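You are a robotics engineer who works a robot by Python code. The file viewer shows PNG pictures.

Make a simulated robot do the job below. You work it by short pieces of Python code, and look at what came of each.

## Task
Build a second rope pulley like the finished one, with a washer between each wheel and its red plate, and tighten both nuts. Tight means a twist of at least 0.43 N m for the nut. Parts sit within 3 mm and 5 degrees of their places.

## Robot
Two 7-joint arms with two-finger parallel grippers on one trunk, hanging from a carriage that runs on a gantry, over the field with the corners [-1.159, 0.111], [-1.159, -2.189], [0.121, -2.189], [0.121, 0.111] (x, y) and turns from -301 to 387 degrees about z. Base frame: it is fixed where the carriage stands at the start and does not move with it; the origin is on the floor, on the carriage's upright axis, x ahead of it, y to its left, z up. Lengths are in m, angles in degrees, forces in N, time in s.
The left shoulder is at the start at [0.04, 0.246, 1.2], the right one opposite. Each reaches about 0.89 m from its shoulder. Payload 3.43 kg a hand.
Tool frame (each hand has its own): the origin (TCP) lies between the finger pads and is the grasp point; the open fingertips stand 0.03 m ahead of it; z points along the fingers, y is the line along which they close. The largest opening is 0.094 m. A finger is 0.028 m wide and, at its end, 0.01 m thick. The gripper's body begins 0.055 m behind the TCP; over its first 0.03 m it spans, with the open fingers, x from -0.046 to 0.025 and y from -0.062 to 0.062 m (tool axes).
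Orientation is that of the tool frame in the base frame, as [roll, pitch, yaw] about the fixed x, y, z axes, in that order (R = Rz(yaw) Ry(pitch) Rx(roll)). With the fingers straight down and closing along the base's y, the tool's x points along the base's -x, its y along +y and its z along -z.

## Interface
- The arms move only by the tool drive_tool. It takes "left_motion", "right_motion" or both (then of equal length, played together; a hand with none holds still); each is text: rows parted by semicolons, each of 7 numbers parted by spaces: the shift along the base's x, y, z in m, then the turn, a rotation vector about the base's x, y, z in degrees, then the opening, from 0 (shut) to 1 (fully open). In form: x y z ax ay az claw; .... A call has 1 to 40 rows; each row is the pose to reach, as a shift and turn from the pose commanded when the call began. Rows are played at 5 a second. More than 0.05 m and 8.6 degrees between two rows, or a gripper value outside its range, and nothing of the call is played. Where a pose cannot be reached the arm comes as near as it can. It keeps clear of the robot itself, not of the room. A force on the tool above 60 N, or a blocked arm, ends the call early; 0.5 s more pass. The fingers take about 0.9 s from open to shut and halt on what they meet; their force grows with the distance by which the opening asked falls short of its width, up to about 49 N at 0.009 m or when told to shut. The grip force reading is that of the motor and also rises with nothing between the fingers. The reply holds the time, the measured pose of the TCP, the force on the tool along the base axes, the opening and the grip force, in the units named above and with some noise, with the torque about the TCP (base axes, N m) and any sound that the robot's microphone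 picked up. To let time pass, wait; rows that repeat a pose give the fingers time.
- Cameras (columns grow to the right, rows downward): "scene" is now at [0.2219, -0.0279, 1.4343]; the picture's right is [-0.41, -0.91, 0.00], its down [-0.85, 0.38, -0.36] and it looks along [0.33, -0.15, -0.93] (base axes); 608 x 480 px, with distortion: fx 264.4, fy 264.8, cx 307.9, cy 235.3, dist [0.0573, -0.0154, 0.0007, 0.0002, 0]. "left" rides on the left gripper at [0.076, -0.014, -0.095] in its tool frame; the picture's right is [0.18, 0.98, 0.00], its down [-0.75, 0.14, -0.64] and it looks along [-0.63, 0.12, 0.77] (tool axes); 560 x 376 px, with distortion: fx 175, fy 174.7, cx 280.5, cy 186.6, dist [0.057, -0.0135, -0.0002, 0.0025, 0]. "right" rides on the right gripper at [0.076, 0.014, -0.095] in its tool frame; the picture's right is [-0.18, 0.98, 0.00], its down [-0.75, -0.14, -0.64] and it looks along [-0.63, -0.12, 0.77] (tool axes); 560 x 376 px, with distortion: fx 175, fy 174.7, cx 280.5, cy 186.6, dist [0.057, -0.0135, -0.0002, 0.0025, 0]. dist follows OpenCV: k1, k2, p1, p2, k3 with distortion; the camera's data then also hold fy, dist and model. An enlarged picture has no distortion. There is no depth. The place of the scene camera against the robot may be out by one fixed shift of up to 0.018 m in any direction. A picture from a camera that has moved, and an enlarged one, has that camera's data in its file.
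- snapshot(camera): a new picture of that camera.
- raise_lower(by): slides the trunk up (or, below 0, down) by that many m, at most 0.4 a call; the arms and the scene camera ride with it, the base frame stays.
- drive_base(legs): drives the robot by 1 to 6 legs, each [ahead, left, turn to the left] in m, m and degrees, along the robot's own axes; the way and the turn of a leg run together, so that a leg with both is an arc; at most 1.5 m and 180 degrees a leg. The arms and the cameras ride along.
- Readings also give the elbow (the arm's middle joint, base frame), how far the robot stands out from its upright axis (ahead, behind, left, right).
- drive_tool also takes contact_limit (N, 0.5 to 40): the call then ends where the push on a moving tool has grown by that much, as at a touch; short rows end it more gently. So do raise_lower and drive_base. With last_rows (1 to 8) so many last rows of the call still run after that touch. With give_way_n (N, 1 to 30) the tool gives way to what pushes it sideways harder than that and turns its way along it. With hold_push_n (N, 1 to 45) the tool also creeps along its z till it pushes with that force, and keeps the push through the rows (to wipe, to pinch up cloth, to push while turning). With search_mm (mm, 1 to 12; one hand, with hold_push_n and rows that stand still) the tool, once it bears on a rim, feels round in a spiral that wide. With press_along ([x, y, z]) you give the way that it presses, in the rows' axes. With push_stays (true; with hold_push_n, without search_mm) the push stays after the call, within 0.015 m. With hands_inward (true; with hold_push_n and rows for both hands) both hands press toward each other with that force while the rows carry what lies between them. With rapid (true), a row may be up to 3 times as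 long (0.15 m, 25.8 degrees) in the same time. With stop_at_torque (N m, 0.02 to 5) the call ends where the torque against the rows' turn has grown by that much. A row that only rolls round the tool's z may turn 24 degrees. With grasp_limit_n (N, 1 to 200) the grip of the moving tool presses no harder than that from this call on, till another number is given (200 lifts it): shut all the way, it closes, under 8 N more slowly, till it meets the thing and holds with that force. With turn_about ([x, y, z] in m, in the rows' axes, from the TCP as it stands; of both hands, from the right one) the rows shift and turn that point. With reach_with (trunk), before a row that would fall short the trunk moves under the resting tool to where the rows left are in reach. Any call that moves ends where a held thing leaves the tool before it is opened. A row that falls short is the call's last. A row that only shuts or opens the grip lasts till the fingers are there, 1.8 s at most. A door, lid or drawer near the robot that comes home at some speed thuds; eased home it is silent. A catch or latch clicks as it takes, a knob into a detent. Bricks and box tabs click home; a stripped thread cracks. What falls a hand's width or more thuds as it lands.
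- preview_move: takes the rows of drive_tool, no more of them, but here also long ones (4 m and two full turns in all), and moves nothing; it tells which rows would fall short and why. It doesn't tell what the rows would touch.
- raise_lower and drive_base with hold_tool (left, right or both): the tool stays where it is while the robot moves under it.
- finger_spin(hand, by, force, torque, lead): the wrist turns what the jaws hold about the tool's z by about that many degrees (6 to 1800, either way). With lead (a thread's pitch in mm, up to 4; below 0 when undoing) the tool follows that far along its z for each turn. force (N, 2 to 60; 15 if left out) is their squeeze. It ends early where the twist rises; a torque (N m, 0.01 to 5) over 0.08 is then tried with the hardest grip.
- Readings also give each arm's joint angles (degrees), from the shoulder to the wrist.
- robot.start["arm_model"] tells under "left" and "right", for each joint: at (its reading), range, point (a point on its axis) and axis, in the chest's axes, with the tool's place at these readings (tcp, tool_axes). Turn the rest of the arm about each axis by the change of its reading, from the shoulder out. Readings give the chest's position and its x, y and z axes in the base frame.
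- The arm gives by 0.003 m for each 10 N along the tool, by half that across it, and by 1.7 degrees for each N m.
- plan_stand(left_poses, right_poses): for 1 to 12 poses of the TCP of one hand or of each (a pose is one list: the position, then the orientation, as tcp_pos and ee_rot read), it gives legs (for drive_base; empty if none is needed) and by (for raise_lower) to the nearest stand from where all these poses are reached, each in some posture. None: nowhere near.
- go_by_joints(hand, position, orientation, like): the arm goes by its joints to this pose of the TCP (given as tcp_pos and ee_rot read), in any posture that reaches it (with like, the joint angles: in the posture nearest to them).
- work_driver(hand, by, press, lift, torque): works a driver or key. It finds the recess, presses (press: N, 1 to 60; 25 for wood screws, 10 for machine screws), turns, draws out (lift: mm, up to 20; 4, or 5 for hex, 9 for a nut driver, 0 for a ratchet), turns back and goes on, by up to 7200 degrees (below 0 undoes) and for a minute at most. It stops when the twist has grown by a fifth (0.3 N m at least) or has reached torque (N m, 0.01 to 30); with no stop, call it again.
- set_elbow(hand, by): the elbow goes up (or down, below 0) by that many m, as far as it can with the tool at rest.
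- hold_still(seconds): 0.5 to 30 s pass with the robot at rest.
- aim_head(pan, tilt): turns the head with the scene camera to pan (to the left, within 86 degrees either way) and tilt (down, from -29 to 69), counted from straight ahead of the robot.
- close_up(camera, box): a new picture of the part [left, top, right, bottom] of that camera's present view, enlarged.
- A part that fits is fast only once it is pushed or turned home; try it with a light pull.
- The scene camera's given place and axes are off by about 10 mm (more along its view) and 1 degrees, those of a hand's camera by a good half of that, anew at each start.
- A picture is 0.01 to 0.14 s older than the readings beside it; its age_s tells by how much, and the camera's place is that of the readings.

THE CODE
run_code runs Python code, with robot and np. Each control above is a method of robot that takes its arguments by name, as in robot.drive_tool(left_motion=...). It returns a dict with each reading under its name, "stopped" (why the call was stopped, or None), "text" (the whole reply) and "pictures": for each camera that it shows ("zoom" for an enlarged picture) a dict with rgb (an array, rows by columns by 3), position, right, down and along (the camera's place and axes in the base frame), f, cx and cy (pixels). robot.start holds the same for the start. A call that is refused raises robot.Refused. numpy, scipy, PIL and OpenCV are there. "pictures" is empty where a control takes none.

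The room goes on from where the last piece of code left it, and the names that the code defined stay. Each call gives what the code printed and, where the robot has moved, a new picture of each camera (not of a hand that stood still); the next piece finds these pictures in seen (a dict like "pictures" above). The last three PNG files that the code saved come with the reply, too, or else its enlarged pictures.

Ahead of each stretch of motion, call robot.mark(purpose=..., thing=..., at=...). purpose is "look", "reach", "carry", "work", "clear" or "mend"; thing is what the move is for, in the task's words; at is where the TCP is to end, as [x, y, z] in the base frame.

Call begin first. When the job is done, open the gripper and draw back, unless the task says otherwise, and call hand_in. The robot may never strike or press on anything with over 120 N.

Request:
begin()

```text
The code runs in /workdir/runs/start0.
clock: 0.0
left_tcp_pos: [0.5533, 0.1672, 1.1056]
left_ee_rot: [180.0, -0.1, -180.0]
left_ft_force: [-0.4, -0.1, 0.6]
left_ft_torque: [0.0, 0.0, 0.01]
left_gripper_width: 0.0942
left_finger_force: 0.0
left_joint angles: [124.1, 21.3, -116.3, 80.4, -83.6, 33.2, 143.5]
left_elbow: [0.3174, 0.3438, 1.3733]
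right_tcp_pos: [0.5183, -0.2243, 1.1435]
right_ee_rot: [-179.9, 0.0, 179.9]
right_ft_force: [1.0, 0.2, -0.2]
right_ft_torque: [-0.04, -0.02, -0.01]
right_gripper_width: 0.0942
right_finger_force: 0.0
right_joint angles: [134.0, 29.4, -121.7, 90.1, -83.6, 37.2, 142.0]
right_elbow: [0.2735, -0.3872, 1.4023]
trunk travel left (down, up): [-0.513, 0.268]
robot x, y, heading: [0.0019, 0.0049, -0.1]
stands out: [0.608, 0.094, 0.426, 0.473]
chest position: [0.0004, 0.0011, 1.1994]
chest axes: [[1.0, 0.0, 0.0], [0.0, 1.0, 0.0], [0.0, 0.0, 1.0]]
head pan, tilt: [-24.3, 68.8]
at 0 s; pictures: scene, right, left
```

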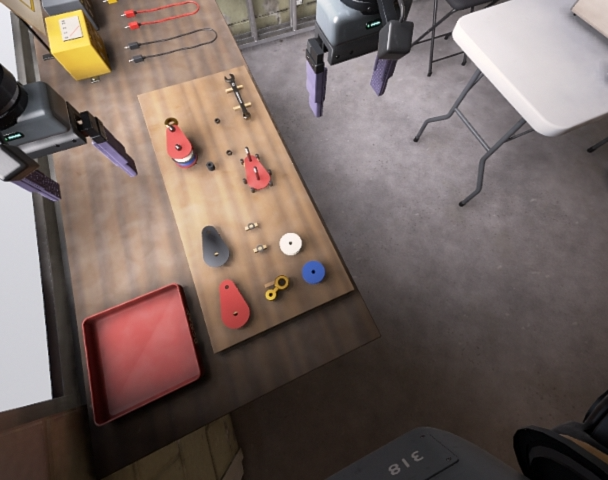

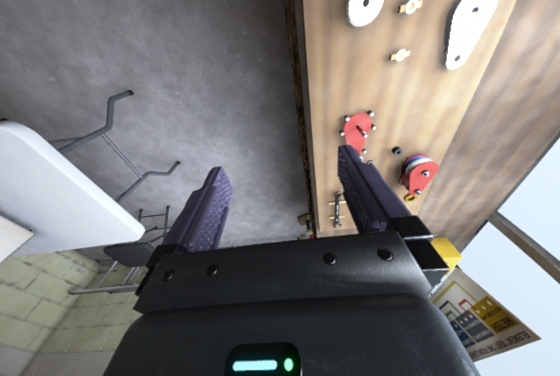

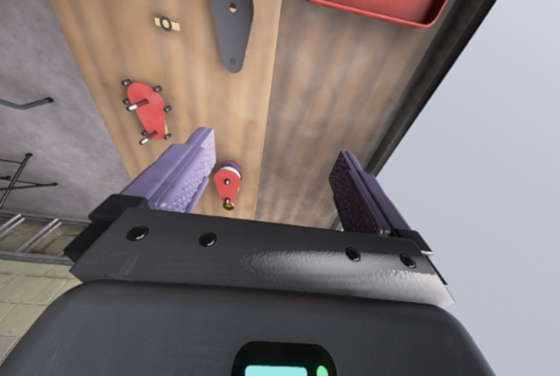

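```python
print(robot.start.keys())
for k,v in robot.start['pictures'].items():
    print(k,{a:b for a,b in v.items() if a!='rgb'})
print(robot.start['arm_model'])
from PIL import Image
def zoom(cam,box,name=None):
    r=robot.close_up(camera=cam,box=box)
    p=r['pictures']['zoom']
    if name: Image.fromarray(p['rgb']).save(name)
    return p
z1=zoom('scene',[130,60,370,360],'a.png')
z2=zoom('scene',[150,105,280,205],'b.png')
z3=zoom('scene',[195,210,335,335],'c.png')
print({a:b for a,b in z1.items() if a!='rgb'}, z1['rgb'].shape)
```

```text
dict_keys(['stopped', 'text', 'clock', 'left_tcp_pos', 'left_ee_rot', 'left_ft_force', 'left_ft_torque', 'left_gripper_width', 'left_finger_force', 'left_joint angles', 'left_elbow', 'right_tcp_pos', 'right_ee_rot', 'right_ft_force', 'right_ft_torque', 'right_gripper_width', 'right_finger_force', 'right_joint angles', 'right_elbow', 'trunk travel left (down, up)', 'robot x, y, heading', 'stands out', 'chest position', 'chest axes', 'head pan, tilt', 'pictures', 'arm_model'])
scene {'position': array([ 0.2219, -0.0279,  1.4343]), 'right': array([-0.4115, -0.9114,  0.    ]), 'down': array([-0.8495,  0.3835, -0.3624]), 'along': array([ 0.3303, -0.1491, -0.932 ]), 'f': 264.4, 'cx': 307.9, 'cy': 235.3, 'fy': 264.8, 'dist': array([ 0.0573, -0.0154,  0.0007,  0.0002,  0.    ]), 'model': 'radial', 'age_s': 0.028}
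right {'position': array([ 0.4422, -0.2098,  1.2393]), 'right': array([1.842e-01, 9.829e-01, 5.000e-04]), 'down': array([ 0.7531, -0.1414,  0.6426]), 'along': array([ 0.6317, -0.1181, -0.7662]), 'f': 175.0, 'cx': 280.5, 'cy': 186.6, 'fy': 174.7, 'dist': array([ 0.057 , -0.0135, -0.0002,  0.0025,  0.    ]), 'model': 'radial', 'age_s': 0.032}
left {'position': array([0.4783, 0.1552, 1.2008]), 'right': array([-1.837e-01,  9.830e-01,  7.000e-04]), 'down': array([0.7531, 0.1403, 0.6427]), 'along': array([ 0.6318,  0.1186, -0.7661]), 'f': 175.0, 'cx': 280.5, 'cy': 186.6, 'fy': 174.7, 'dist': array([ 0.057 , -0.0135, -0.0002,  0.0025,  0.    ]), 'model': 'radial', 'age_s': 0.028}
{'left': {'at': [124.13, 21.32, -116.27, 80.37, -83.65, 33.15, 143.48], 'range': [[-66.0, 170.0], [-23.0, 147.0], [-147.0, 147.0], [2.0, 144.0], [-84.0, 84.0], [-115.0, 115.0], [-172.0, 172.0]], 'point': [[0.04, 0.1732, 0.0], [0.04, 0.2462, 0.0], [0.1184, 0.2831, 0.0531], [0.3175, 0.3433, 0.1714], [0.5196, 0.143, 0.162], [0.5539, 0.1684, 0.0965], [0.5538, 0.1684, 0.0415]], 'axis': [[0.0, -1.0, 0.0], [-0.561, 0.0, 0.8278], [-0.7711, -0.3637, -0.5226], [0.3699, 0.4122, -0.8326], [-0.6735, -0.4983, -0.5459], [-0.5951, 0.8037, 0.0007], [0.0013, 0.0001, 1.0]], 'slides': [False, False, False, False, False, False, False], 'tcp': [0.5537, 0.1684, -0.0935], 'tool_axes': [[-1.0, 0.0, 0.0013], [0.0, 1.0, -0.0001], [-0.0013, -0.0001, -1.0]]}, 'right': {'at': [133.95, 29.43, -121.67, 90.08, -83.65, 37.18, 142.04], 'range': [[-66.0, 170.0], [-23.0, 147.0], [-147.0, 147.0], [2.0, 144.0], [-84.0, 84.0], [-115.0, 115.0], [-172.0, 172.0]], 'point': [[0.04, -0.1732, 0.0], [0.04, -0.2462, 0.0], [0.1037, -0.2961, 0.0615], [0.2732, -0.3894, 0.2021], [0.481, -0.1948, 0.1959], [0.5182, -0.2239, 0.1336], [0.5182, -0.2239, 0.0786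]], 'axis': [[0.0, -1.0, 0.0], [0.6941, 0.0, -0.7199], [0.627, -0.4913, 0.6045], [-0.4051, 0.4572, 0.7917], [0.628, -0.4902, 0.6044], [0.6156, 0.7881, -0.0005], [-0.0002, -0.0004, -1.0]], 'slides': [False, False, False, False, False, False, False], 'tcp': [0.5181, -0.2239, -0.0564], 'tool_axes': [[-1.0, 0.0007, 0.0002], [0.0007, 1.0, -0.0004], [-0.0002, -0.0004, -1.0]]}}
{'position': array([ 0.2219, -0.0279,  1.4343]), 'right': array([-0.4115, -0.9114,  0.    ]), 'down': array([-0.8495,  0.3835, -0.3624]), 'along': array([ 0.3303, -0.1491, -0.932 ]), 'f': 431.8, 'cx': 395.5, 'cy': 279.5, 'age_s': 0.028} (480, 608, 3)
at 0 s; pictures: a.png, b.png, c.png
```

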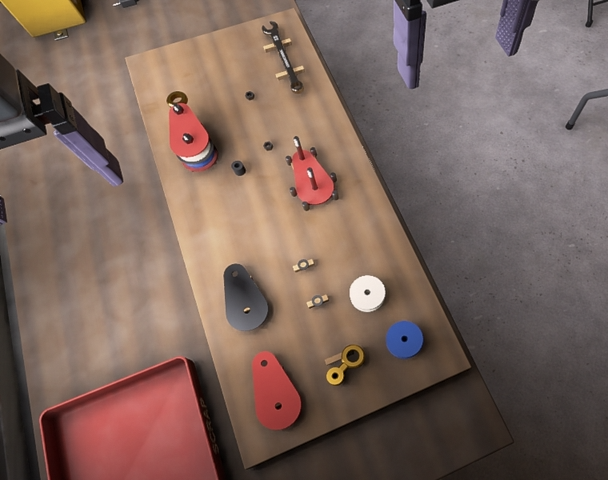

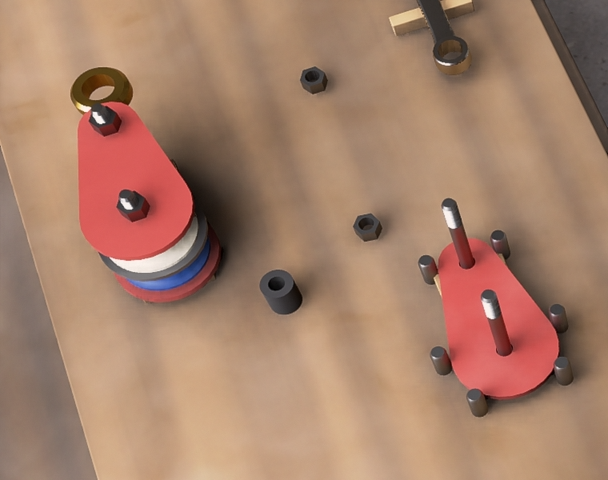

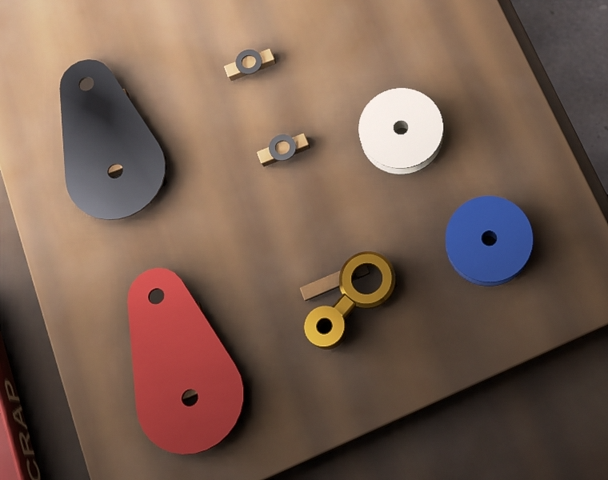

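```python
z1=zoom('scene',[155,112,215,172],'a.png')
z2=zoom('right',[390,145,455,210],'b.png')
z3=zoom('left',[200,155,260,215],'c.png')
```

```text
at 0 s; pictures: a.png, b.png, c.png
```

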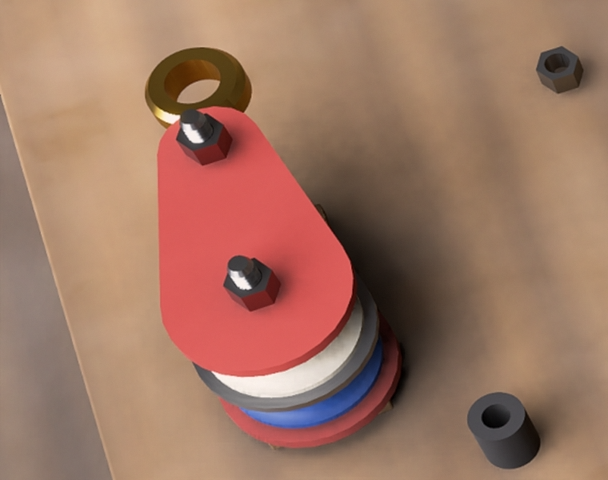

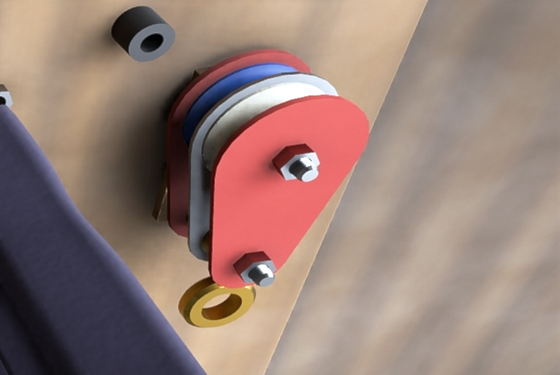

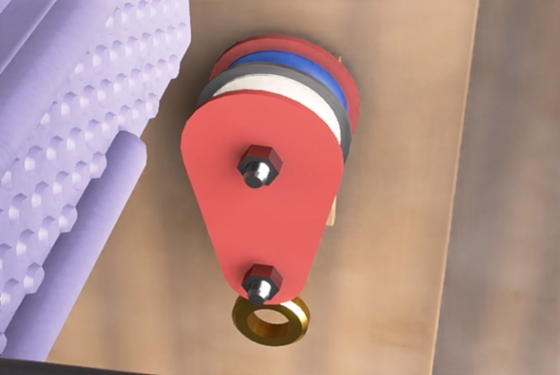

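```python
z2=zoom('right',[398,170,432,200],'a.png')
z3=zoom('right',[330,100,390,160],'b.png')
z4=zoom('left',[115,70,190,150],'c.png')
```

```text
at 0 s; pictures: a.png, b.png, c.png
```

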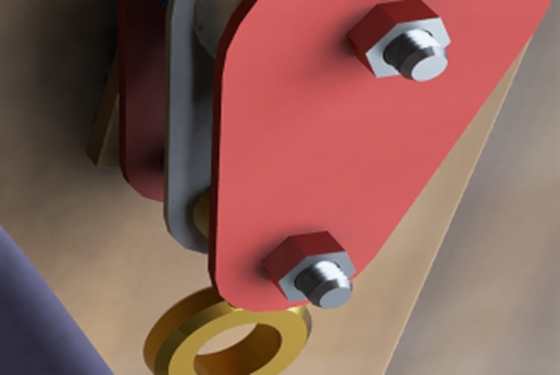

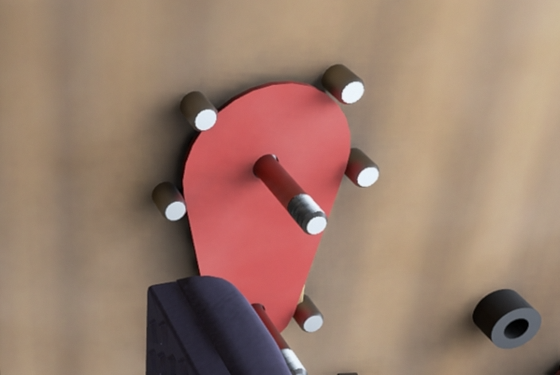

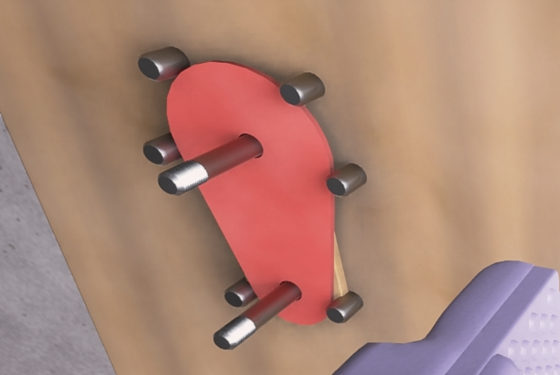

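```python
import cv2
from scipy.spatial.transform import Rotation as Rot
from scipy.optimize import least_squares
np.set_printoptions(precision=4,suppress=True)
def ray(p,u,v):
    if 'dist' in p:
        K=np.array([[p['f'],0,p['cx']],[0,p.get('fy',p['f']),p['cy']],[0,0,1]])
        x,y=cv2.undistortPoints(np.array([[[u,v]]],float),K,np.array(p['dist']))[0,0]
    else:
        x=(u-p['cx'])/p['f']; y=(v-p['cy'])/p['f']
    d=x*np.array(p['right'])+y*np.array(p['down'])+np.array(p['along'])
    return np.array(p['position']),d/np.linalg.norm(d)
def tri(obs):
    A=np.zeros((3,3));b=np.zeros(3);rs=[]
    for p,u,v in obs:
        o,d=ray(p,u,v);M=np.eye(3)-np.outer(d,d);A+=M;b+=M@o;rs.append((o,M))
    X=np.linalg.solve(A,b)
    return X,[round(1000*np.linalg.norm(M@(X-o)),1) for o,M in rs]
def onz(p,u,v,z):
    o,d=ray(p,u,v);return o+d*(z-o[2])/d[2]
S_b=zoom('scene',[150,105,280,205]); S_c=zoom('scene',[195,210,335,335]); S_f=zoom('scene',[155,112,215,172])
R_f=zoom('right',[390,145,455,210]); L_f=zoom('left',[200,155,260,215])
R_j=zoom('right',[330,100,390,160]); L_j=zoom('left',[115,70,190,150])
print('axle top',tri([(S_b,488,296),(R_j,316,225),(L_j,169,185)]))
print('bolt2 top',tri([(S_b,448,204),(L_j,223,341)]))
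print('fin axle top',tri([(S_f,238,264),(R_f,309,174),(L_f,254,180)]))
print('fin b2 top',tri([(S_f,190,117),(R_f,265,279),(L_f,256,297)]))
print('spacer top',tri([(S_f,496,415),(R_f,152,43),(R_j,516,327)]))
print('pin',tri([(S_b,475,395),(R_j,352,92),(L_j,293,93)]))
print('pin',tri([(S_b,562,363),(R_j,205,119),(L_j,150,67)]))
print('pin',tri([(S_b,557,311),(R_j,175,211),(L_j,154,153)]))
print('pin',tri([(S_b,438,353),(R_j,368,176),(L_j,338,185)]))
R_w=zoom('right',[335,0,505,80],'a.png')
L_w=zoom('left',[140,0,270,80],'b.png')
S_s=zoom('scene',[195,65,280,130],'c.png')
```

```text
axle top (array([ 0.619 , -0.0696,  0.8998]), [np.float64(2.6), np.float64(3.7), np.float64(6.1)])
bolt2 top (array([ 0.6754, -0.0682,  0.9026]), [np.float64(5.2), np.float64(5.2)])
fin axle top (array([0.7507, 0.0804, 0.8991]), [np.float64(7.0), np.float64(1.0), np.float64(7.2)])
fin b2 top (array([0.8116, 0.0803, 0.8988]), [np.float64(8.1), np.float64(1.0), np.float64(7.1)])
spacer top (array([0.705 , 0.029 , 0.8581]), [np.float64(3.1), np.float64(1.1), np.float64(2.0)])
pin (array([ 0.5951, -0.0451,  0.8568]), [np.float64(3.0), np.float64(4.1), np.float64(6.8)])
pin (array([ 0.5949, -0.0936,  0.8573]), [np.float64(2.4), np.float64(4.1), np.float64(6.4)])
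pin (array([ 0.6264, -0.1029,  0.8575]), [np.float64(2.5), np.float64(4.0), np.float64(6.4)])
pin (array([ 0.6265, -0.0359,  0.8573]), [np.float64(3.6), np.float64(3.6), np.float64(6.9)])
at 0 s; pictures: a.png, b.png, c.png
```

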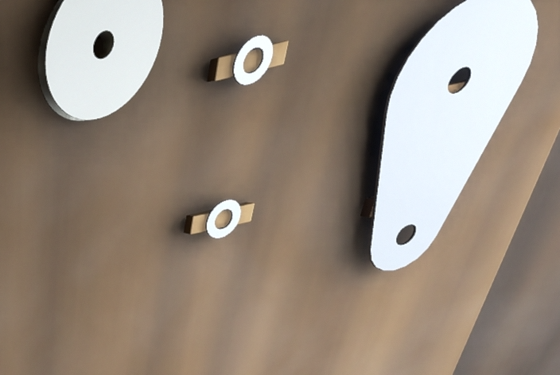

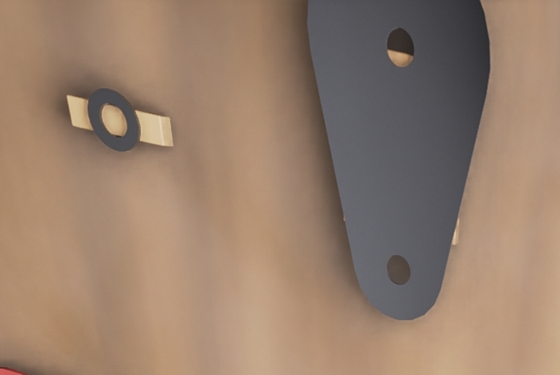

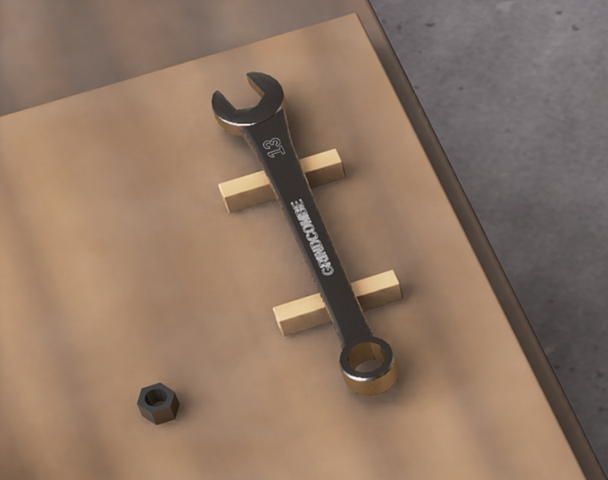

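```python
print('washer1',tri([(S_c,248,62),(R_w,223,218),(L_w,114,119)]))
print('washer2',tri([(S_c,283,147),(R_w,253,60)]))
print('grey axle hole',tri([(S_c,115,171),(R_w,459,80),(L_w,400,47)]))
print('grey small hole',tri([(S_c,86,83),(R_w,405,234),(L_w,398,270)]))
print('white',tri([(S_c,400,127),(R_w,103,44)]))
for n,p,u,v,z in [('blue',S_c,489,238,.856),('white',S_c,400,127,.856),('eyehub',S_c,324,326,.858),('eyering',S_c,366,278,.854),('red a',S_c,190,397,.85),('red b',S_c,156,296,.85),('nut1',S_b,367,224,.848),('nut2',S_b,313,77,.848),('ring',S_s,366,357,.85),('open',S_s,247,95,.85),('w1',S_c,248,62,.85),('w2',S_c,283,147,.85)]:
    print(n,onz(p,u,v,z))
P0=robot.start['pictures']['scene']
for u,v in [(138,95),(244,66),(355,289),(215,351)]: print(onz(P0,u,v,.84))
S_e=zoom('scene',[250,265,310,312],'a.png')
S_w=zoom('scene',[235,215,305,262],'b.png')
S_j=zoom('scene',[222,140,288,198],'c.png')
```

```text
washer1 (array([ 0.5041, -0.0088,  0.8508]), [np.float64(2.9), np.float64(4.9), np.float64(6.2)])
washer2 (array([ 0.4493, -0.0066,  0.8411]), [np.float64(0.2), np.float64(0.2)])
grey axle hole (array([0.4693, 0.0859, 0.8524]), [np.float64(3.6), np.float64(5.4), np.float64(6.3)])
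grey small hole (array([0.5292, 0.0855, 0.8523]), [np.float64(4.4), np.float64(4.7), np.float64(6.7)])
white (array([ 0.4311, -0.0763,  0.8437]), [np.float64(0.4), np.float64(0.4)])
blue [ 0.343  -0.0958  0.856 ]
white [ 0.4264 -0.0755  0.856 ]
eyehub [0.335  0.0088 0.858 ]
eyering [ 0.3511 -0.0226  0.854 ]
red a [0.331  0.0905 0.85  ]
red b [0.3917 0.0903 0.85  ]
nut1 [ 0.735  -0.0275  0.848 ]
nut2 [ 0.851  -0.0318  0.848 ]
ring [ 0.8353 -0.1135  0.85  ]
open [ 0.9923 -0.116   0.85  ]
w1 [ 0.5068 -0.0068  0.85  ]
w2 [ 0.4457 -0.007   0.85  ]
[1.0387 0.1492 0.84  ]
[ 1.0307 -0.1742  0.84  ]
[ 0.2727 -0.1659  0.84  ]
[0.2807 0.1528 0.84  ]
at 0 s; pictures: a.png, b.png, c.png
```

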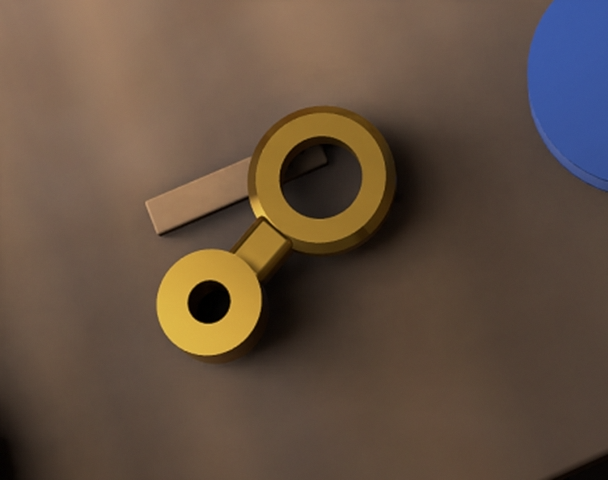

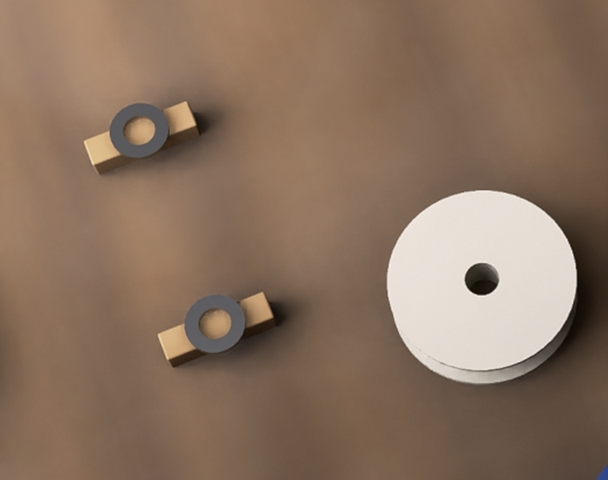

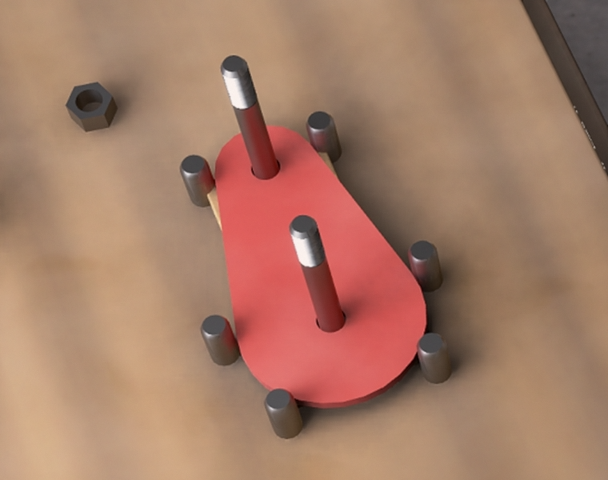

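```python
for i in range(4):
    r=robot.snapshot(camera='right'); p=r['pictures']['right']; print(p['position'],p['along'],list(r.keys()))
print(r['text'])
for u,v in [(60,300),(40,100),(90,440)]: print('table edge',onz(P0,u,v,.82))
for pos,yaw in [([.505,-.008,.873],90),([.343,-.096,.873],90),([.705,.029,.873],90),([.469,.086,.873],180),([.331,.09,.873],180),([.679,-.07,.95],180),([.735,-.0275,.872],120),([.851,-.032,.872],120)]:
    d=np.array(pos)-np.array(robot.start['right_tcp_pos'])
    r=robot.preview_move(right_motion=f"{d[0]/2} {d[1]/2} {d[2]/2} 0 0 {yaw/2} 1; {d[0]} {d[1]} {d[2]} 0 0 {yaw} 1")
    print(pos,yaw,r['text'])
F0a=zoom('right',[160,155,270,260],'a.png')
F0b=zoom('right',[310,135,420,240],'b.png')
```

```text
[ 0.4422 -0.2098  1.2393] [ 0.6317 -0.1181 -0.7662] ['stopped', 'text', 'taken', 'pictures']
[ 0.4422 -0.2098  1.2393] [ 0.6317 -0.1181 -0.7662] ['stopped', 'text', 'taken', 'pictures']
[ 0.4422 -0.2098  1.2393] [ 0.6317 -0.1181 -0.7662] ['stopped', 'text', 'taken', 'pictures']
[ 0.4422 -0.2098  1.2393] [ 0.6317 -0.1181 -0.7662] ['stopped', 'text', 'taken', 'pictures']
taken
table edge [0.5254 0.4336 0.82  ]
table edge [1.1544 0.4174 0.82  ]
table edge [0.236  0.4083 0.82  ]
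[0.505, -0.008, 0.873] 90 every row is in reach
[0.343, -0.096, 0.873] 90 every row is in reach
[0.705, 0.029, 0.873] 90 right hand would fall short: row 2 (row 2: joint 3 at its end (1 is at the shoulder); short by 0.101 m and 22.0 degrees; no clear posture reaches the last pose from here; it does with the tool turned by [0.0, -30.0, 0.0] degrees about the base axes; with reach_with the robot looks for a place from which the rows are in reach)
[0.469, 0.086, 0.873] 180 every row is in reach
[0.331, 0.09, 0.873] 180 every row is in reach
[0.679, -0.07, 0.95] 180 right hand would fall short: row 2 (row 2: joint 3 at its end (1 is at the shoulder); short by 0.014 m and 8.0 degrees; another posture of the arm reaches the last pose; with reach_with the robot looks for a place from which the rows are in reach)
[0.735, -0.0275, 0.872] 120 right hand would fall short: row 2 (row 2: joint 3 at its end (1 is at the shoulder); short by 0.114 m and 34.0 degrees; no clear posture reaches the last pose from here; with reach_with the robot looks for a place from which the rows are in reach)
[0.851, -0.032, 0.872] 120 right hand would fall short: row 1, 2 (row 1: joint 3 at its end (1 is at the shoulder); short by 0.012 m and 3.0 degrees; no clear posture reaches the last pose from here; with reach_with the robot looks for a place from which the rows are in reach)
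at 0 s; pictures: scene, a.png, b.png
```

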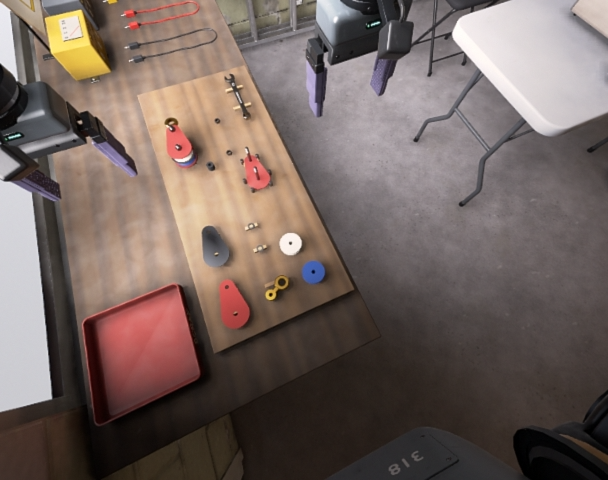

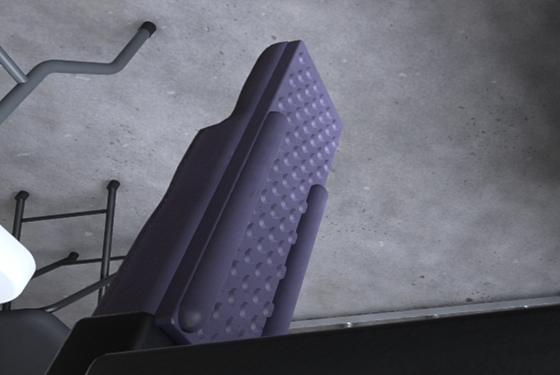

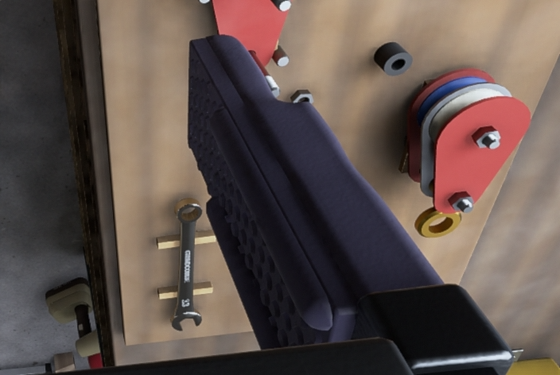

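```python
poses=[[.505,-.008,.873,180,0,-90],[.343,-.096,.873,180,0,-90],[.705,.029,.873,180,0,-90],[.469,.086,.873,180,0,0],[.331,.09,.873,180,0,0],[.679,-.07,.95,180,0,0],[.62,-.07,.88,180,0,0],[.335,.009,.873,180,0,-63],[.735,-.0275,.872,180,0,-60],[.851,-.032,.872,180,0,-60]]
print(robot.plan_stand(right_poses=poses)['text'])
print(robot.plan_stand(right_poses=poses[:-1])['text'])
print(robot.plan_stand(right_poses=poses+[[.91,-.115,.872,180,0,0]])['text'])
AM=robot.start['arm_model']['right']
def fk(q,AM=AM,full=False):
    R=np.eye(3);t=np.zeros(3);pts=[]
    for i in range(7):
        a=np.array(AM['axis'][i]);a=a/np.linalg.norm(a);p=np.array(AM['point'][i])
        pts.append(R@p+t)
        Ri=Rot.from_rotvec(a*np.radians(q[i]-AM['at'][i])).as_matrix()
        t=R@(p-Ri@p)+t;R=R@Ri
    out=(R@np.array(AM['tcp'])+t,R@np.array(AM['tool_axes']).T)
    return out+(pts,) if full else out
def Rd(yaw): return Rot.from_euler('xyz',[180,0,yaw],degrees=True).as_matrix()
lo,hi=np.array(AM['range']).T
def ik(pos,yaw,stand,q0=None):
    Rb=Rot.from_euler('z',stand[3],degrees=True).as_matrix()
    p=Rb.T@(np.array(pos)-np.array(stand[:3]));R=Rb.T@Rd(yaw)
    if q0 is None:
        q0=np.array(AM['at']);q0[6]=142-((yaw+180)%360)
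    def f(q):
        a,b=fk(q);return np.r_[1000*(a-p),Rot.from_matrix(b@R.T).as_rotvec()*300,0.3*((q-(lo+hi)/2)/((hi-lo)/2))**4]
    s=least_squares(f,np.clip(q0,lo+1,hi-1),bounds=(lo,hi),max_nfev=60)
    return s.x,np.linalg.norm(s.fun[:6])
for st in [(0.12,0,1.2,0),(0.12,-0.05,1.2,20),(0.12,-0.05,1.1,20)]:
    print(st)
    for p in poses:
        q,e=ik(p[:3],p[5],st);print(p,q.round(0),round(e,1))
```

```text
legs: [[0.1181, -0.075, 0.0], [0.0, 0.0, 30.0]]
by: 0.1
legs: [[0.1181, 0.075, 0.0], [0.0, 0.0, 15.0]]
by: 0.1
legs: [[0.1181, -0.15, 0.0], [0.0, 0.0, 60.0]]
by: 0.1
(0.12, 0, 1.2, 0)
[0.505, -0.008, 0.873, 180, 0, -90] [ 104.    8. -117.  109.  -62.    6.   99.] 0.0
[0.343, -0.096, 0.873, 180, 0, -90] [ 105.   14. -119.  144.  -63.  -11.  123.] 0.0
[0.705, 0.029, 0.873, 180, 0, -90] [  96.  -12. -123.   48.  -67.   27.   63.] 0.0
[0.469, 0.086, 0.873, 180, 0, 0] [ 103.   -8. -113.  100.  -63.    8.   17.] 0.0
[0.331, 0.09, 0.873, 180, 0, 0] [ 102.  -16. -108.  117.  -65.    1.   41.] 0.0
[0.679, -0.07, 0.95, 180, 0, 0] [ 111.    9. -122.   78.  -65.   26.  -20.] 0.0
[0.62, -0.07, 0.88, 180, 0, 0] [ 103.   14. -119.   91.  -64.   12.  -13.] 0.0
[0.335, 0.009, 0.873, 180, 0, -63] [ 105.   -4. -113.  131.  -63.   -4.  104.] 0.0
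[0.735, -0.0275, 0.872, 180, 0, -60] [  95.   -7. -124.   45.  -67.   28.   26.] 0.0
[0.851, -0.032, 0.872, 180, 0, -60] [  90.  -15. -147.   22.  -51.   49.   28.] 55.0
(0.12, -0.05, 1.2, 20)
[0.505, -0.008, 0.873, 180, 0, -90] [ 105.   22. -119.  119.  -63.    1.  114.] 0.0
[0.343, -0.096, 0.873, 180, 0, -90] [  85.   21. -105.  144.  -84.  -14.  143.] 24.5
[0.705, 0.029, 0.873, 180, 0, -90] [ 100.   15. -120.   73.  -66.   17.   80.] 0.0
[0.469, 0.086, 0.873, 180, 0, 0] [ 104.    5. -117.  108.  -62.    6.   32.] 0.0
[0.331, 0.09, 0.873, 180, 0, 0] [ 104.   -9. -111.  119.  -63.    1.   55.] 0.0
[0.679, -0.07, 0.95, 180, 0, 0] [ 114.   32. -124.   97.  -67.   18.   -7.] 0.0
[0.62, -0.07, 0.88, 180, 0, 0] [ 105.   34. -120.  107.  -66.    6.    0.] 0.0
[0.335, 0.009, 0.873, 180, 0, -63] [ 105.    0. -114.  134.  -62.   -5.  122.] 0.0
[0.735, -0.0275, 0.872, 180, 0, -60] [ 100.   22. -121.   73.  -66.   16.   43.] 0.0
[0.851, -0.032, 0.872, 180, 0, -60] [  90.   -0. -147.   23.  -59.   51.   27.] 2.8
(0.12, -0.05, 1.1, 20)
[0.505, -0.008, 0.873, 180, 0, -90] [ 120.   24. -116.  124.  -64.   16.  118.] 0.0
[0.343, -0.096, 0.873, 180, 0, -90] [101.  21. -91. 144. -84.  13. 144.] 56.7
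[0.705, 0.029, 0.873, 180, 0, -90] [ 113.   14. -125.   78.  -66.   28.   83.] 0.0
[0.469, 0.086, 0.873, 180, 0, 0] [ 119.    7. -113.  113.  -62.   19.   35.] 0.0
[0.331, 0.09, 0.873, 180, 0, 0] [ 122.   -5. -104.  124.  -59.   17.   60.] 0.0
[0.679, -0.07, 0.95, 180, 0, 0] [ 129.   29. -128.   98.  -69.   31.   -7.] 0.0
[0.62, -0.07, 0.88, 180, 0, 0] [ 121.   34. -124.  111.  -67.   19.    3.] 0.0
[0.335, 0.009, 0.873, 180, 0, -63] [ 122.    6. -104.  140.  -59.   13.  127.] 0.0
[0.735, -0.0275, 0.872, 180, 0, -60] [ 114.   21. -126.   78.  -68.   27.   46.] 0.0
[0.851, -0.032, 0.872, 180, 0, -60] [ 101.    0. -147.   27.  -68.   55.   22.] 2.8
at 0 s; pictures: scene
```

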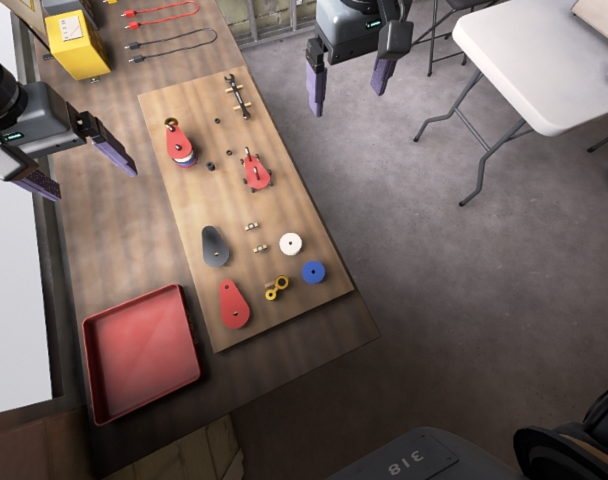

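```python
PR=robot.start['pictures']['right'];PL=robot.start['pictures']['left']
for z in (.82,.83):
    print(z,onz(PR,555,125,z),onz(PR,470,215,z),onz(PL,455,5,z),onz(PL,370,160,z),onz(P0,62,250,z))
zoom('left',[340,0,560,190],'a.png');zoom('right',[420,90,560,300],'b.png');zoom('scene',[0,180,160,480],'c.png')
for st in [(0.11,0,1.28,0),(0.115,-0.02,1.3,8)]:
    print(st)
    for p in poses+[[.343,-.096,.95,180,0,-90],[.705,.029,.95,180,0,-90]]:
        q,e=ik(p[:3],p[5],st);print(p,q.round(0),round(e,1))
```

```text
0.82 [0.7223 0.3769 0.82  ] [1.0324 0.338  0.82  ] [0.4031 0.4008 0.82  ] [0.6669 0.4164 0.82  ] [0.6447 0.4174 0.82  ]
0.83 [0.7156 0.363  0.83  ] [1.0183 0.3249 0.83  ] [0.4051 0.3944 0.83  ] [0.6619 0.4095 0.83  ] [0.6378 0.4102 0.83  ]
(0.11, 0, 1.28, 0)
[0.505, -0.008, 0.873, 180, 0, -90] [  92.    7. -118.   99.  -62.   -3.   91.] 0.0
[0.343, -0.096, 0.873, 180, 0, -90] [  89.   16. -123.  133.  -65.  -23.  112.] 0.0
[0.705, 0.029, 0.873, 180, 0, -90] [  85.  -19. -134.   31.  -61.   32.   60.] 0.0
[0.469, 0.086, 0.873, 180, 0, 0] [  89.   -8. -115.   91.  -66.   -2.    8.] 0.0
[0.331, 0.09, 0.873, 180, 0, 0] [  87.  -14. -114.  108.  -69.  -10.   31.] 0.0
[0.679, -0.07, 0.95, 180, 0, 0] [  99.    7. -121.   71.  -65.   18.  -25.] 0.0
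[0.62, -0.07, 0.88, 180, 0, 0] [  92.   12. -119.   82.  -62.    6.  -19.] 0.0
[0.335, 0.009, 0.873, 180, 0, -63] [  90.   -3. -119.  121.  -65.  -15.   94.] 0.0
[0.735, -0.0275, 0.872, 180, 0, -60] [  84.  -15. -138.   28.  -58.   36.   26.] 0.0
[0.851, -0.032, 0.872, 180, 0, -60] [  82.  -15. -147.   18.  -45.   43.   30.] 74.0
[0.343, -0.096, 0.95, 180, 0, -90] [ 104.   16. -118.  142.  -64.  -11.  121.] 0.0
[0.705, 0.029, 0.95, 180, 0, -90] [  95.  -14. -125.   42.  -67.   30.   61.] 0.0
(0.115, -0.02, 1.3, 8)
[0.505, -0.008, 0.873, 180, 0, -90] [  90.   12. -120.  102.  -61.   -6.   97.] 0.0
[0.343, -0.096, 0.873, 180, 0, -90] [  84.   18. -124.  133.  -66.  -28.  119.] 0.0
[0.705, 0.029, 0.873, 180, 0, -90] [  85.   -5. -123.   45.  -62.   19.   64.] 0.0
[0.469, 0.086, 0.873, 180, 0, 0] [  86.   -3. -116.   93.  -65.   -5.   13.] 0.0
[0.331, 0.09, 0.873, 180, 0, 0] [  83.  -12. -116.  107.  -68.  -13.   36.] 0.0
[0.679, -0.07, 0.95, 180, 0, 0] [  98.   18. -119.   79.  -65.   12.  -19.] 0.0
[0.62, -0.07, 0.88, 180, 0, 0] [  91.   20. -120.   88.  -60.    2.  -13.] 0.0
[0.335, 0.009, 0.873, 180, 0, -63] [  86.   -1. -120.  121.  -65.  -19.  100.] 0.0
[0.735, -0.0275, 0.872, 180, 0, -60] [  85.    0. -123.   43.  -62.   19.   28.] 0.0
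[0.851, -0.032, 0.872, 180, 0, -60] [  80.   -9. -147.   18.  -46.   43.   31.] 52.2
[0.343, -0.096, 0.95, 180, 0, -90] [  99.   16. -121.  143.  -65.  -16.  130.] 0.0
[0.705, 0.029, 0.95, 180, 0, -90] [  95.   -2. -122.   56.  -65.   21.   69.] 0.0
at 0 s; pictures: a.png, b.png, c.png
```

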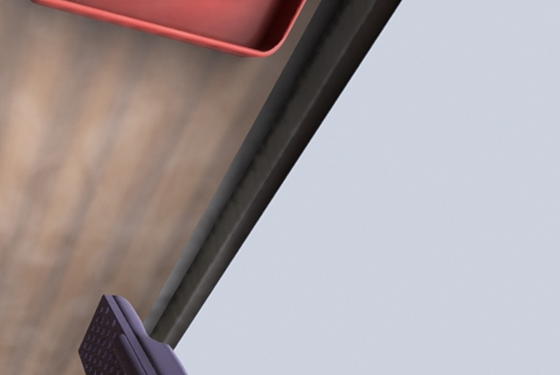

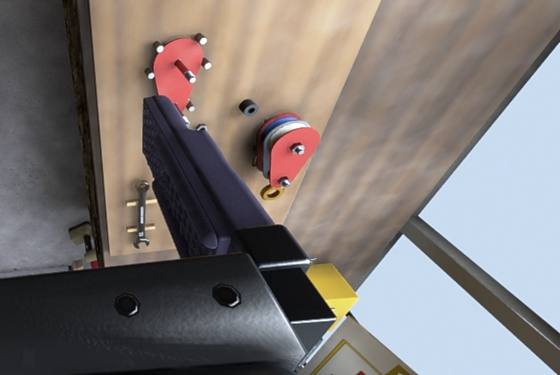

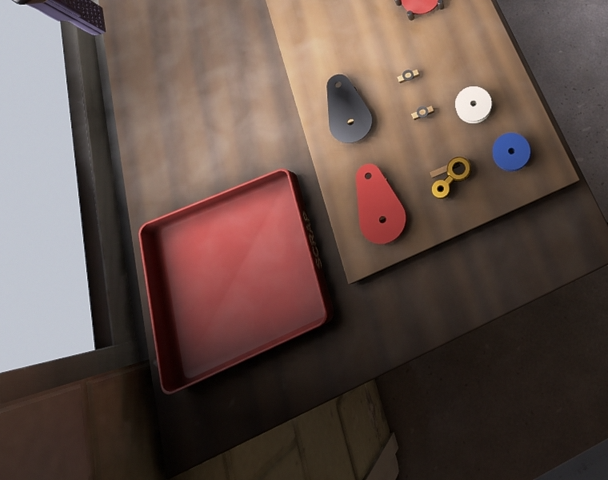

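```python
LOG=[]
def show(r):
    ks=['clock','stopped','right_tcp_pos','right_ee_rot','right_ft_force','right_ft_torque','right_gripper_width','right_finger_force','right_joint angles']
    print({k.replace('right_',''):r.get(k) for k in ks})
    for k in r:
        if k not in robot.start and k!='pictures': print('  ',k,':',r[k])
robot.mark(purpose='reach',thing='washer',at=[0.505,-0.008,0.873])
r=robot.raise_lower(by=0.1);show(r)
r=robot.drive_base(legs=[[0.113,-0.028,8]]);print(r['text'])
last=r
```

```text
{'clock': 1.8, 'stopped': None, 'tcp_pos': [0.5187, -0.2238, 1.2444], 'ee_rot': [-179.9, 0.0, 179.9], 'ft_force': [0.1, 0.5, 0.2], 'ft_torque': [0.01, -0.01, 0.01], 'gripper_width': 0.0942, 'finger_force': 0.1, 'joint angles': [133.8, 29.5, -121.5, 90.1, -83.7, 37.1, 142.1]}
clock: 3.2
left_tcp_pos: [0.6405, 0.2223, 1.206]
left_ee_rot: [179.9, 0.0, -172.2]
left_ft_force: [0.7, -0.2, -0.7]
left_ft_torque: [0.0, 0.0, -0.06]
left_gripper_width: 0.0942
left_finger_force: 0.1
left_joint angles: [124.1, 21.3, -116.3, 80.4, -83.6, 33.2, 143.5]
left_elbow: [0.3826, 0.3651, 1.4698]
right_tcp_pos: [0.6604, -0.1707, 1.2432]
right_ee_rot: [-179.9, 0.1, -172.3]
right_ft_force: [-0.2, 0.0, 0.1]
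right_ft_torque: [-0.01, 0.01, -0.05]
right_gripper_width: 0.0942
right_finger_force: 0.1
right_joint angles: [133.9, 29.5, -121.5, 90.1, -83.7, 37.1, 142.0]
right_elbow: [0.4404, -0.3665, 1.5025]
trunk travel left (down, up): [-0.613, 0.168]
robot x, y, heading: [0.114, -0.0232, 7.7]
stands out: [0.608, 0.094, 0.426, 0.473]
chest position: [0.1158, -0.0212, 1.3]
chest axes: [[0.9906, 0.1365, 0.0001], [-0.1365, 0.9906, 0.0], [-0.0001, 0.0, 1.0]]
head pan, tilt: [-24.3, 68.8]
at 3 s; pictures: scene, right, left
```

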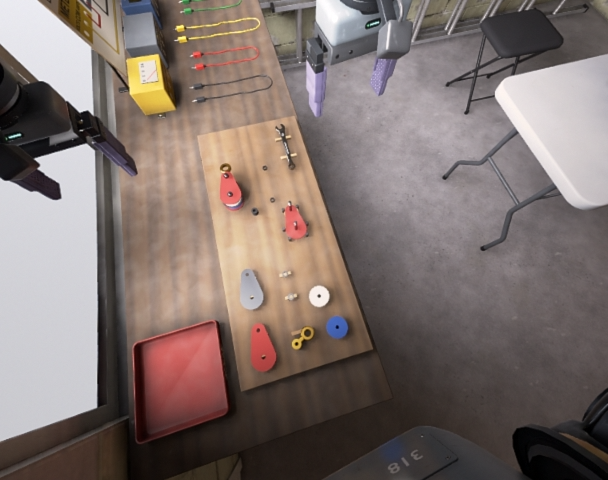

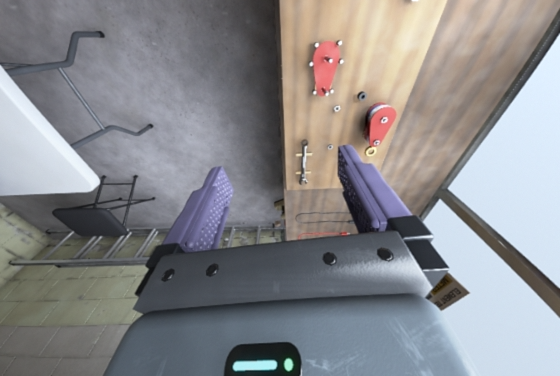

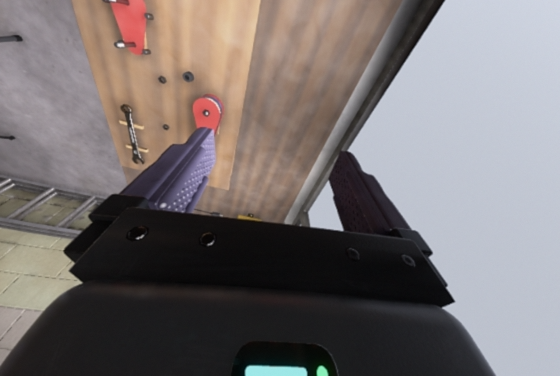

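```python
from PIL import ImageDraw
from scipy.ndimage import map_coordinates, gaussian_filter
def proj(p,X):
    X=np.atleast_2d(X)-np.array(p['position'])
    z=X@np.array(p['along']);x=X@np.array(p['right'])/z;y=X@np.array(p['down'])/z
    if 'dist' in p:
        k1,k2,p1,p2,k3=p['dist'];r2=x*x+y*y;s=1+k1*r2+k2*r2*r2
        x,y=x*s+2*p1*x*y+p2*(r2+2*x*x),y*s+p1*(r2+2*y*y)+2*p2*x*y
    return np.c_[p['cx']+p['f']*x,p['cy']+p.get('fy',p['f'])*y]
def zat(cam,X,mag=6,P=None):
    P=P or robot.snapshot(camera=cam)['pictures'][cam]
    H,W=P['rgb'].shape[:2];u,v=proj(P,X)[0]
    if not(3<u<W-3 and 3<v<H-3) or (np.array(X)-P['position'])@P['along']<0.3*np.linalg.norm(np.array(X)-P['position']): return None
    w,h=W/mag,H/mag
    l=min(max(u-w/2,0),W-w);t=min(max(v-h/2,0),H-h)
    return zoom(cam,[int(l),int(t),int(l+w),int(t+h)])
PT={'axle':[.619,-.070,.899],'bolt2':[.679,-.070,.899],'spacer':[.705,.029,.857],'w1':[.505,-.008,.85],'w2':[.446,-.007,.85],'white':[.427,-.076,.855],'blue':[.343,-.096,.855],
 'greyA':[.469,.086,.851],'greyB':[.529,.0855,.851],'redA':[.331,.09,.851],'redB':[.391,.09,.851],'hub':[.335,.009,.857],'nut1':[.735,-.0275,.848],'nut2':[.851,-.032,.848],
 'p1':[.595,-.045,.857],'p2':[.595,-.0936,.857],'p3':[.6264,-.103,.857],'p4':[.6265,-.036,.857],'finA':[.751,.080,.899],'finB':[.811,.080,.899]}
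PT={k:np.array(v) for k,v in PT.items()}
VIEWS=[]
def capture(names,cam='right',mag=6):
    P=robot.snapshot(camera=cam)['pictures'][cam]
    V={'P':P,'r':{k:v for k,v in last.items() if k!='pictures'},'z':{},'cam':cam,'cmd':(CP.copy(),CR.copy()),'obs':{}}
    for n in names:
        z=zat(cam,PT[n],mag,P)
        if z is not None: V['z'][n]=z
    VIEWS.append(V);print('view',len(VIEWS)-1,list(V['z']))
    return V
def montage(V,name='a.png',half=80,names=None,sc=1.5,cols=4):
    names=names or list(V['z']);T=int(2*half*sc);rows=(len(names)+cols-1)//cols
    M=Image.new('RGB',(T*cols,T*rows));V['tiles']={}
    for i,n in enumerate(names):
        z=V['z'][n];u,v=proj(corr(z) if V['cam']=='right' else z,PT[n])[0].round().astype(int)
        im=Image.fromarray(z['rgb']).crop((u-half,v-half,u+half,v+half)).resize((T,T),Image.BICUBIC)
        d=ImageDraw.Draw(im);d.text((3,3),n,fill=(0,255,0))
        M.paste(im,(T*(i%cols),T*(i//cols)));V['tiles'][n]=(u-half,v-half,T*(i%cols),T*(i//cols),sc)
    M.save(name)
def corr(p): return p
CP=np.array([0.6604,-0.1707,1.2438]);CR=Rd(-172.25)
V=capture(['axle','bolt2','spacer','p1','p2','p3','p4','nut1','nut2','finA','finB']);montage(V,half=60,sc=2)
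V=capture(list(PT),cam='scene');montage(V,'b.png',half=50,sc=2,cols=5)
P=VIEWS[0]['P'];R=Rot.from_euler('xyz',last['right_ee_rot'],degrees=True).as_matrix()
print(R.T@(P['position']-np.array(last['right_tcp_pos'])),R.T@np.c_[P['right'],P['down'],P['along']])
P=PR;R=Rot.from_euler('xyz',robot.start['right_ee_rot'],degrees=True).as_matrix()
print(R.T@(P['position']-np.array(robot.start['right_tcp_pos'])),R.T@np.c_[P['right'],P['down'],P['along']])
```

```text
view 0 ['axle', 'bolt2', 'spacer', 'p1', 'p2', 'p3', 'p4', 'nut1', 'nut2', 'finA', 'finB']
view 1 ['axle', 'bolt2', 'spacer', 'w1', 'w2', 'white', 'blue', 'greyA', 'greyB', 'redA', 'redB', 'hub', 'nut1', 'nut2', 'p1', 'p2', 'p3', 'p4', 'finA', 'finB']
[ 0.0769  0.0135 -0.0968] [[-0.1834 -0.7558 -0.6287]
 [ 0.9831 -0.1427 -0.1151]
 [-0.0027 -0.6391  0.7691]]
[ 0.0761  0.0142 -0.0958] [[-0.1825 -0.7533 -0.6319]
 [ 0.9832 -0.1412 -0.1157]
 [-0.0022 -0.6424  0.7664]]
at 3 s; pictures: a.png, b.png
```

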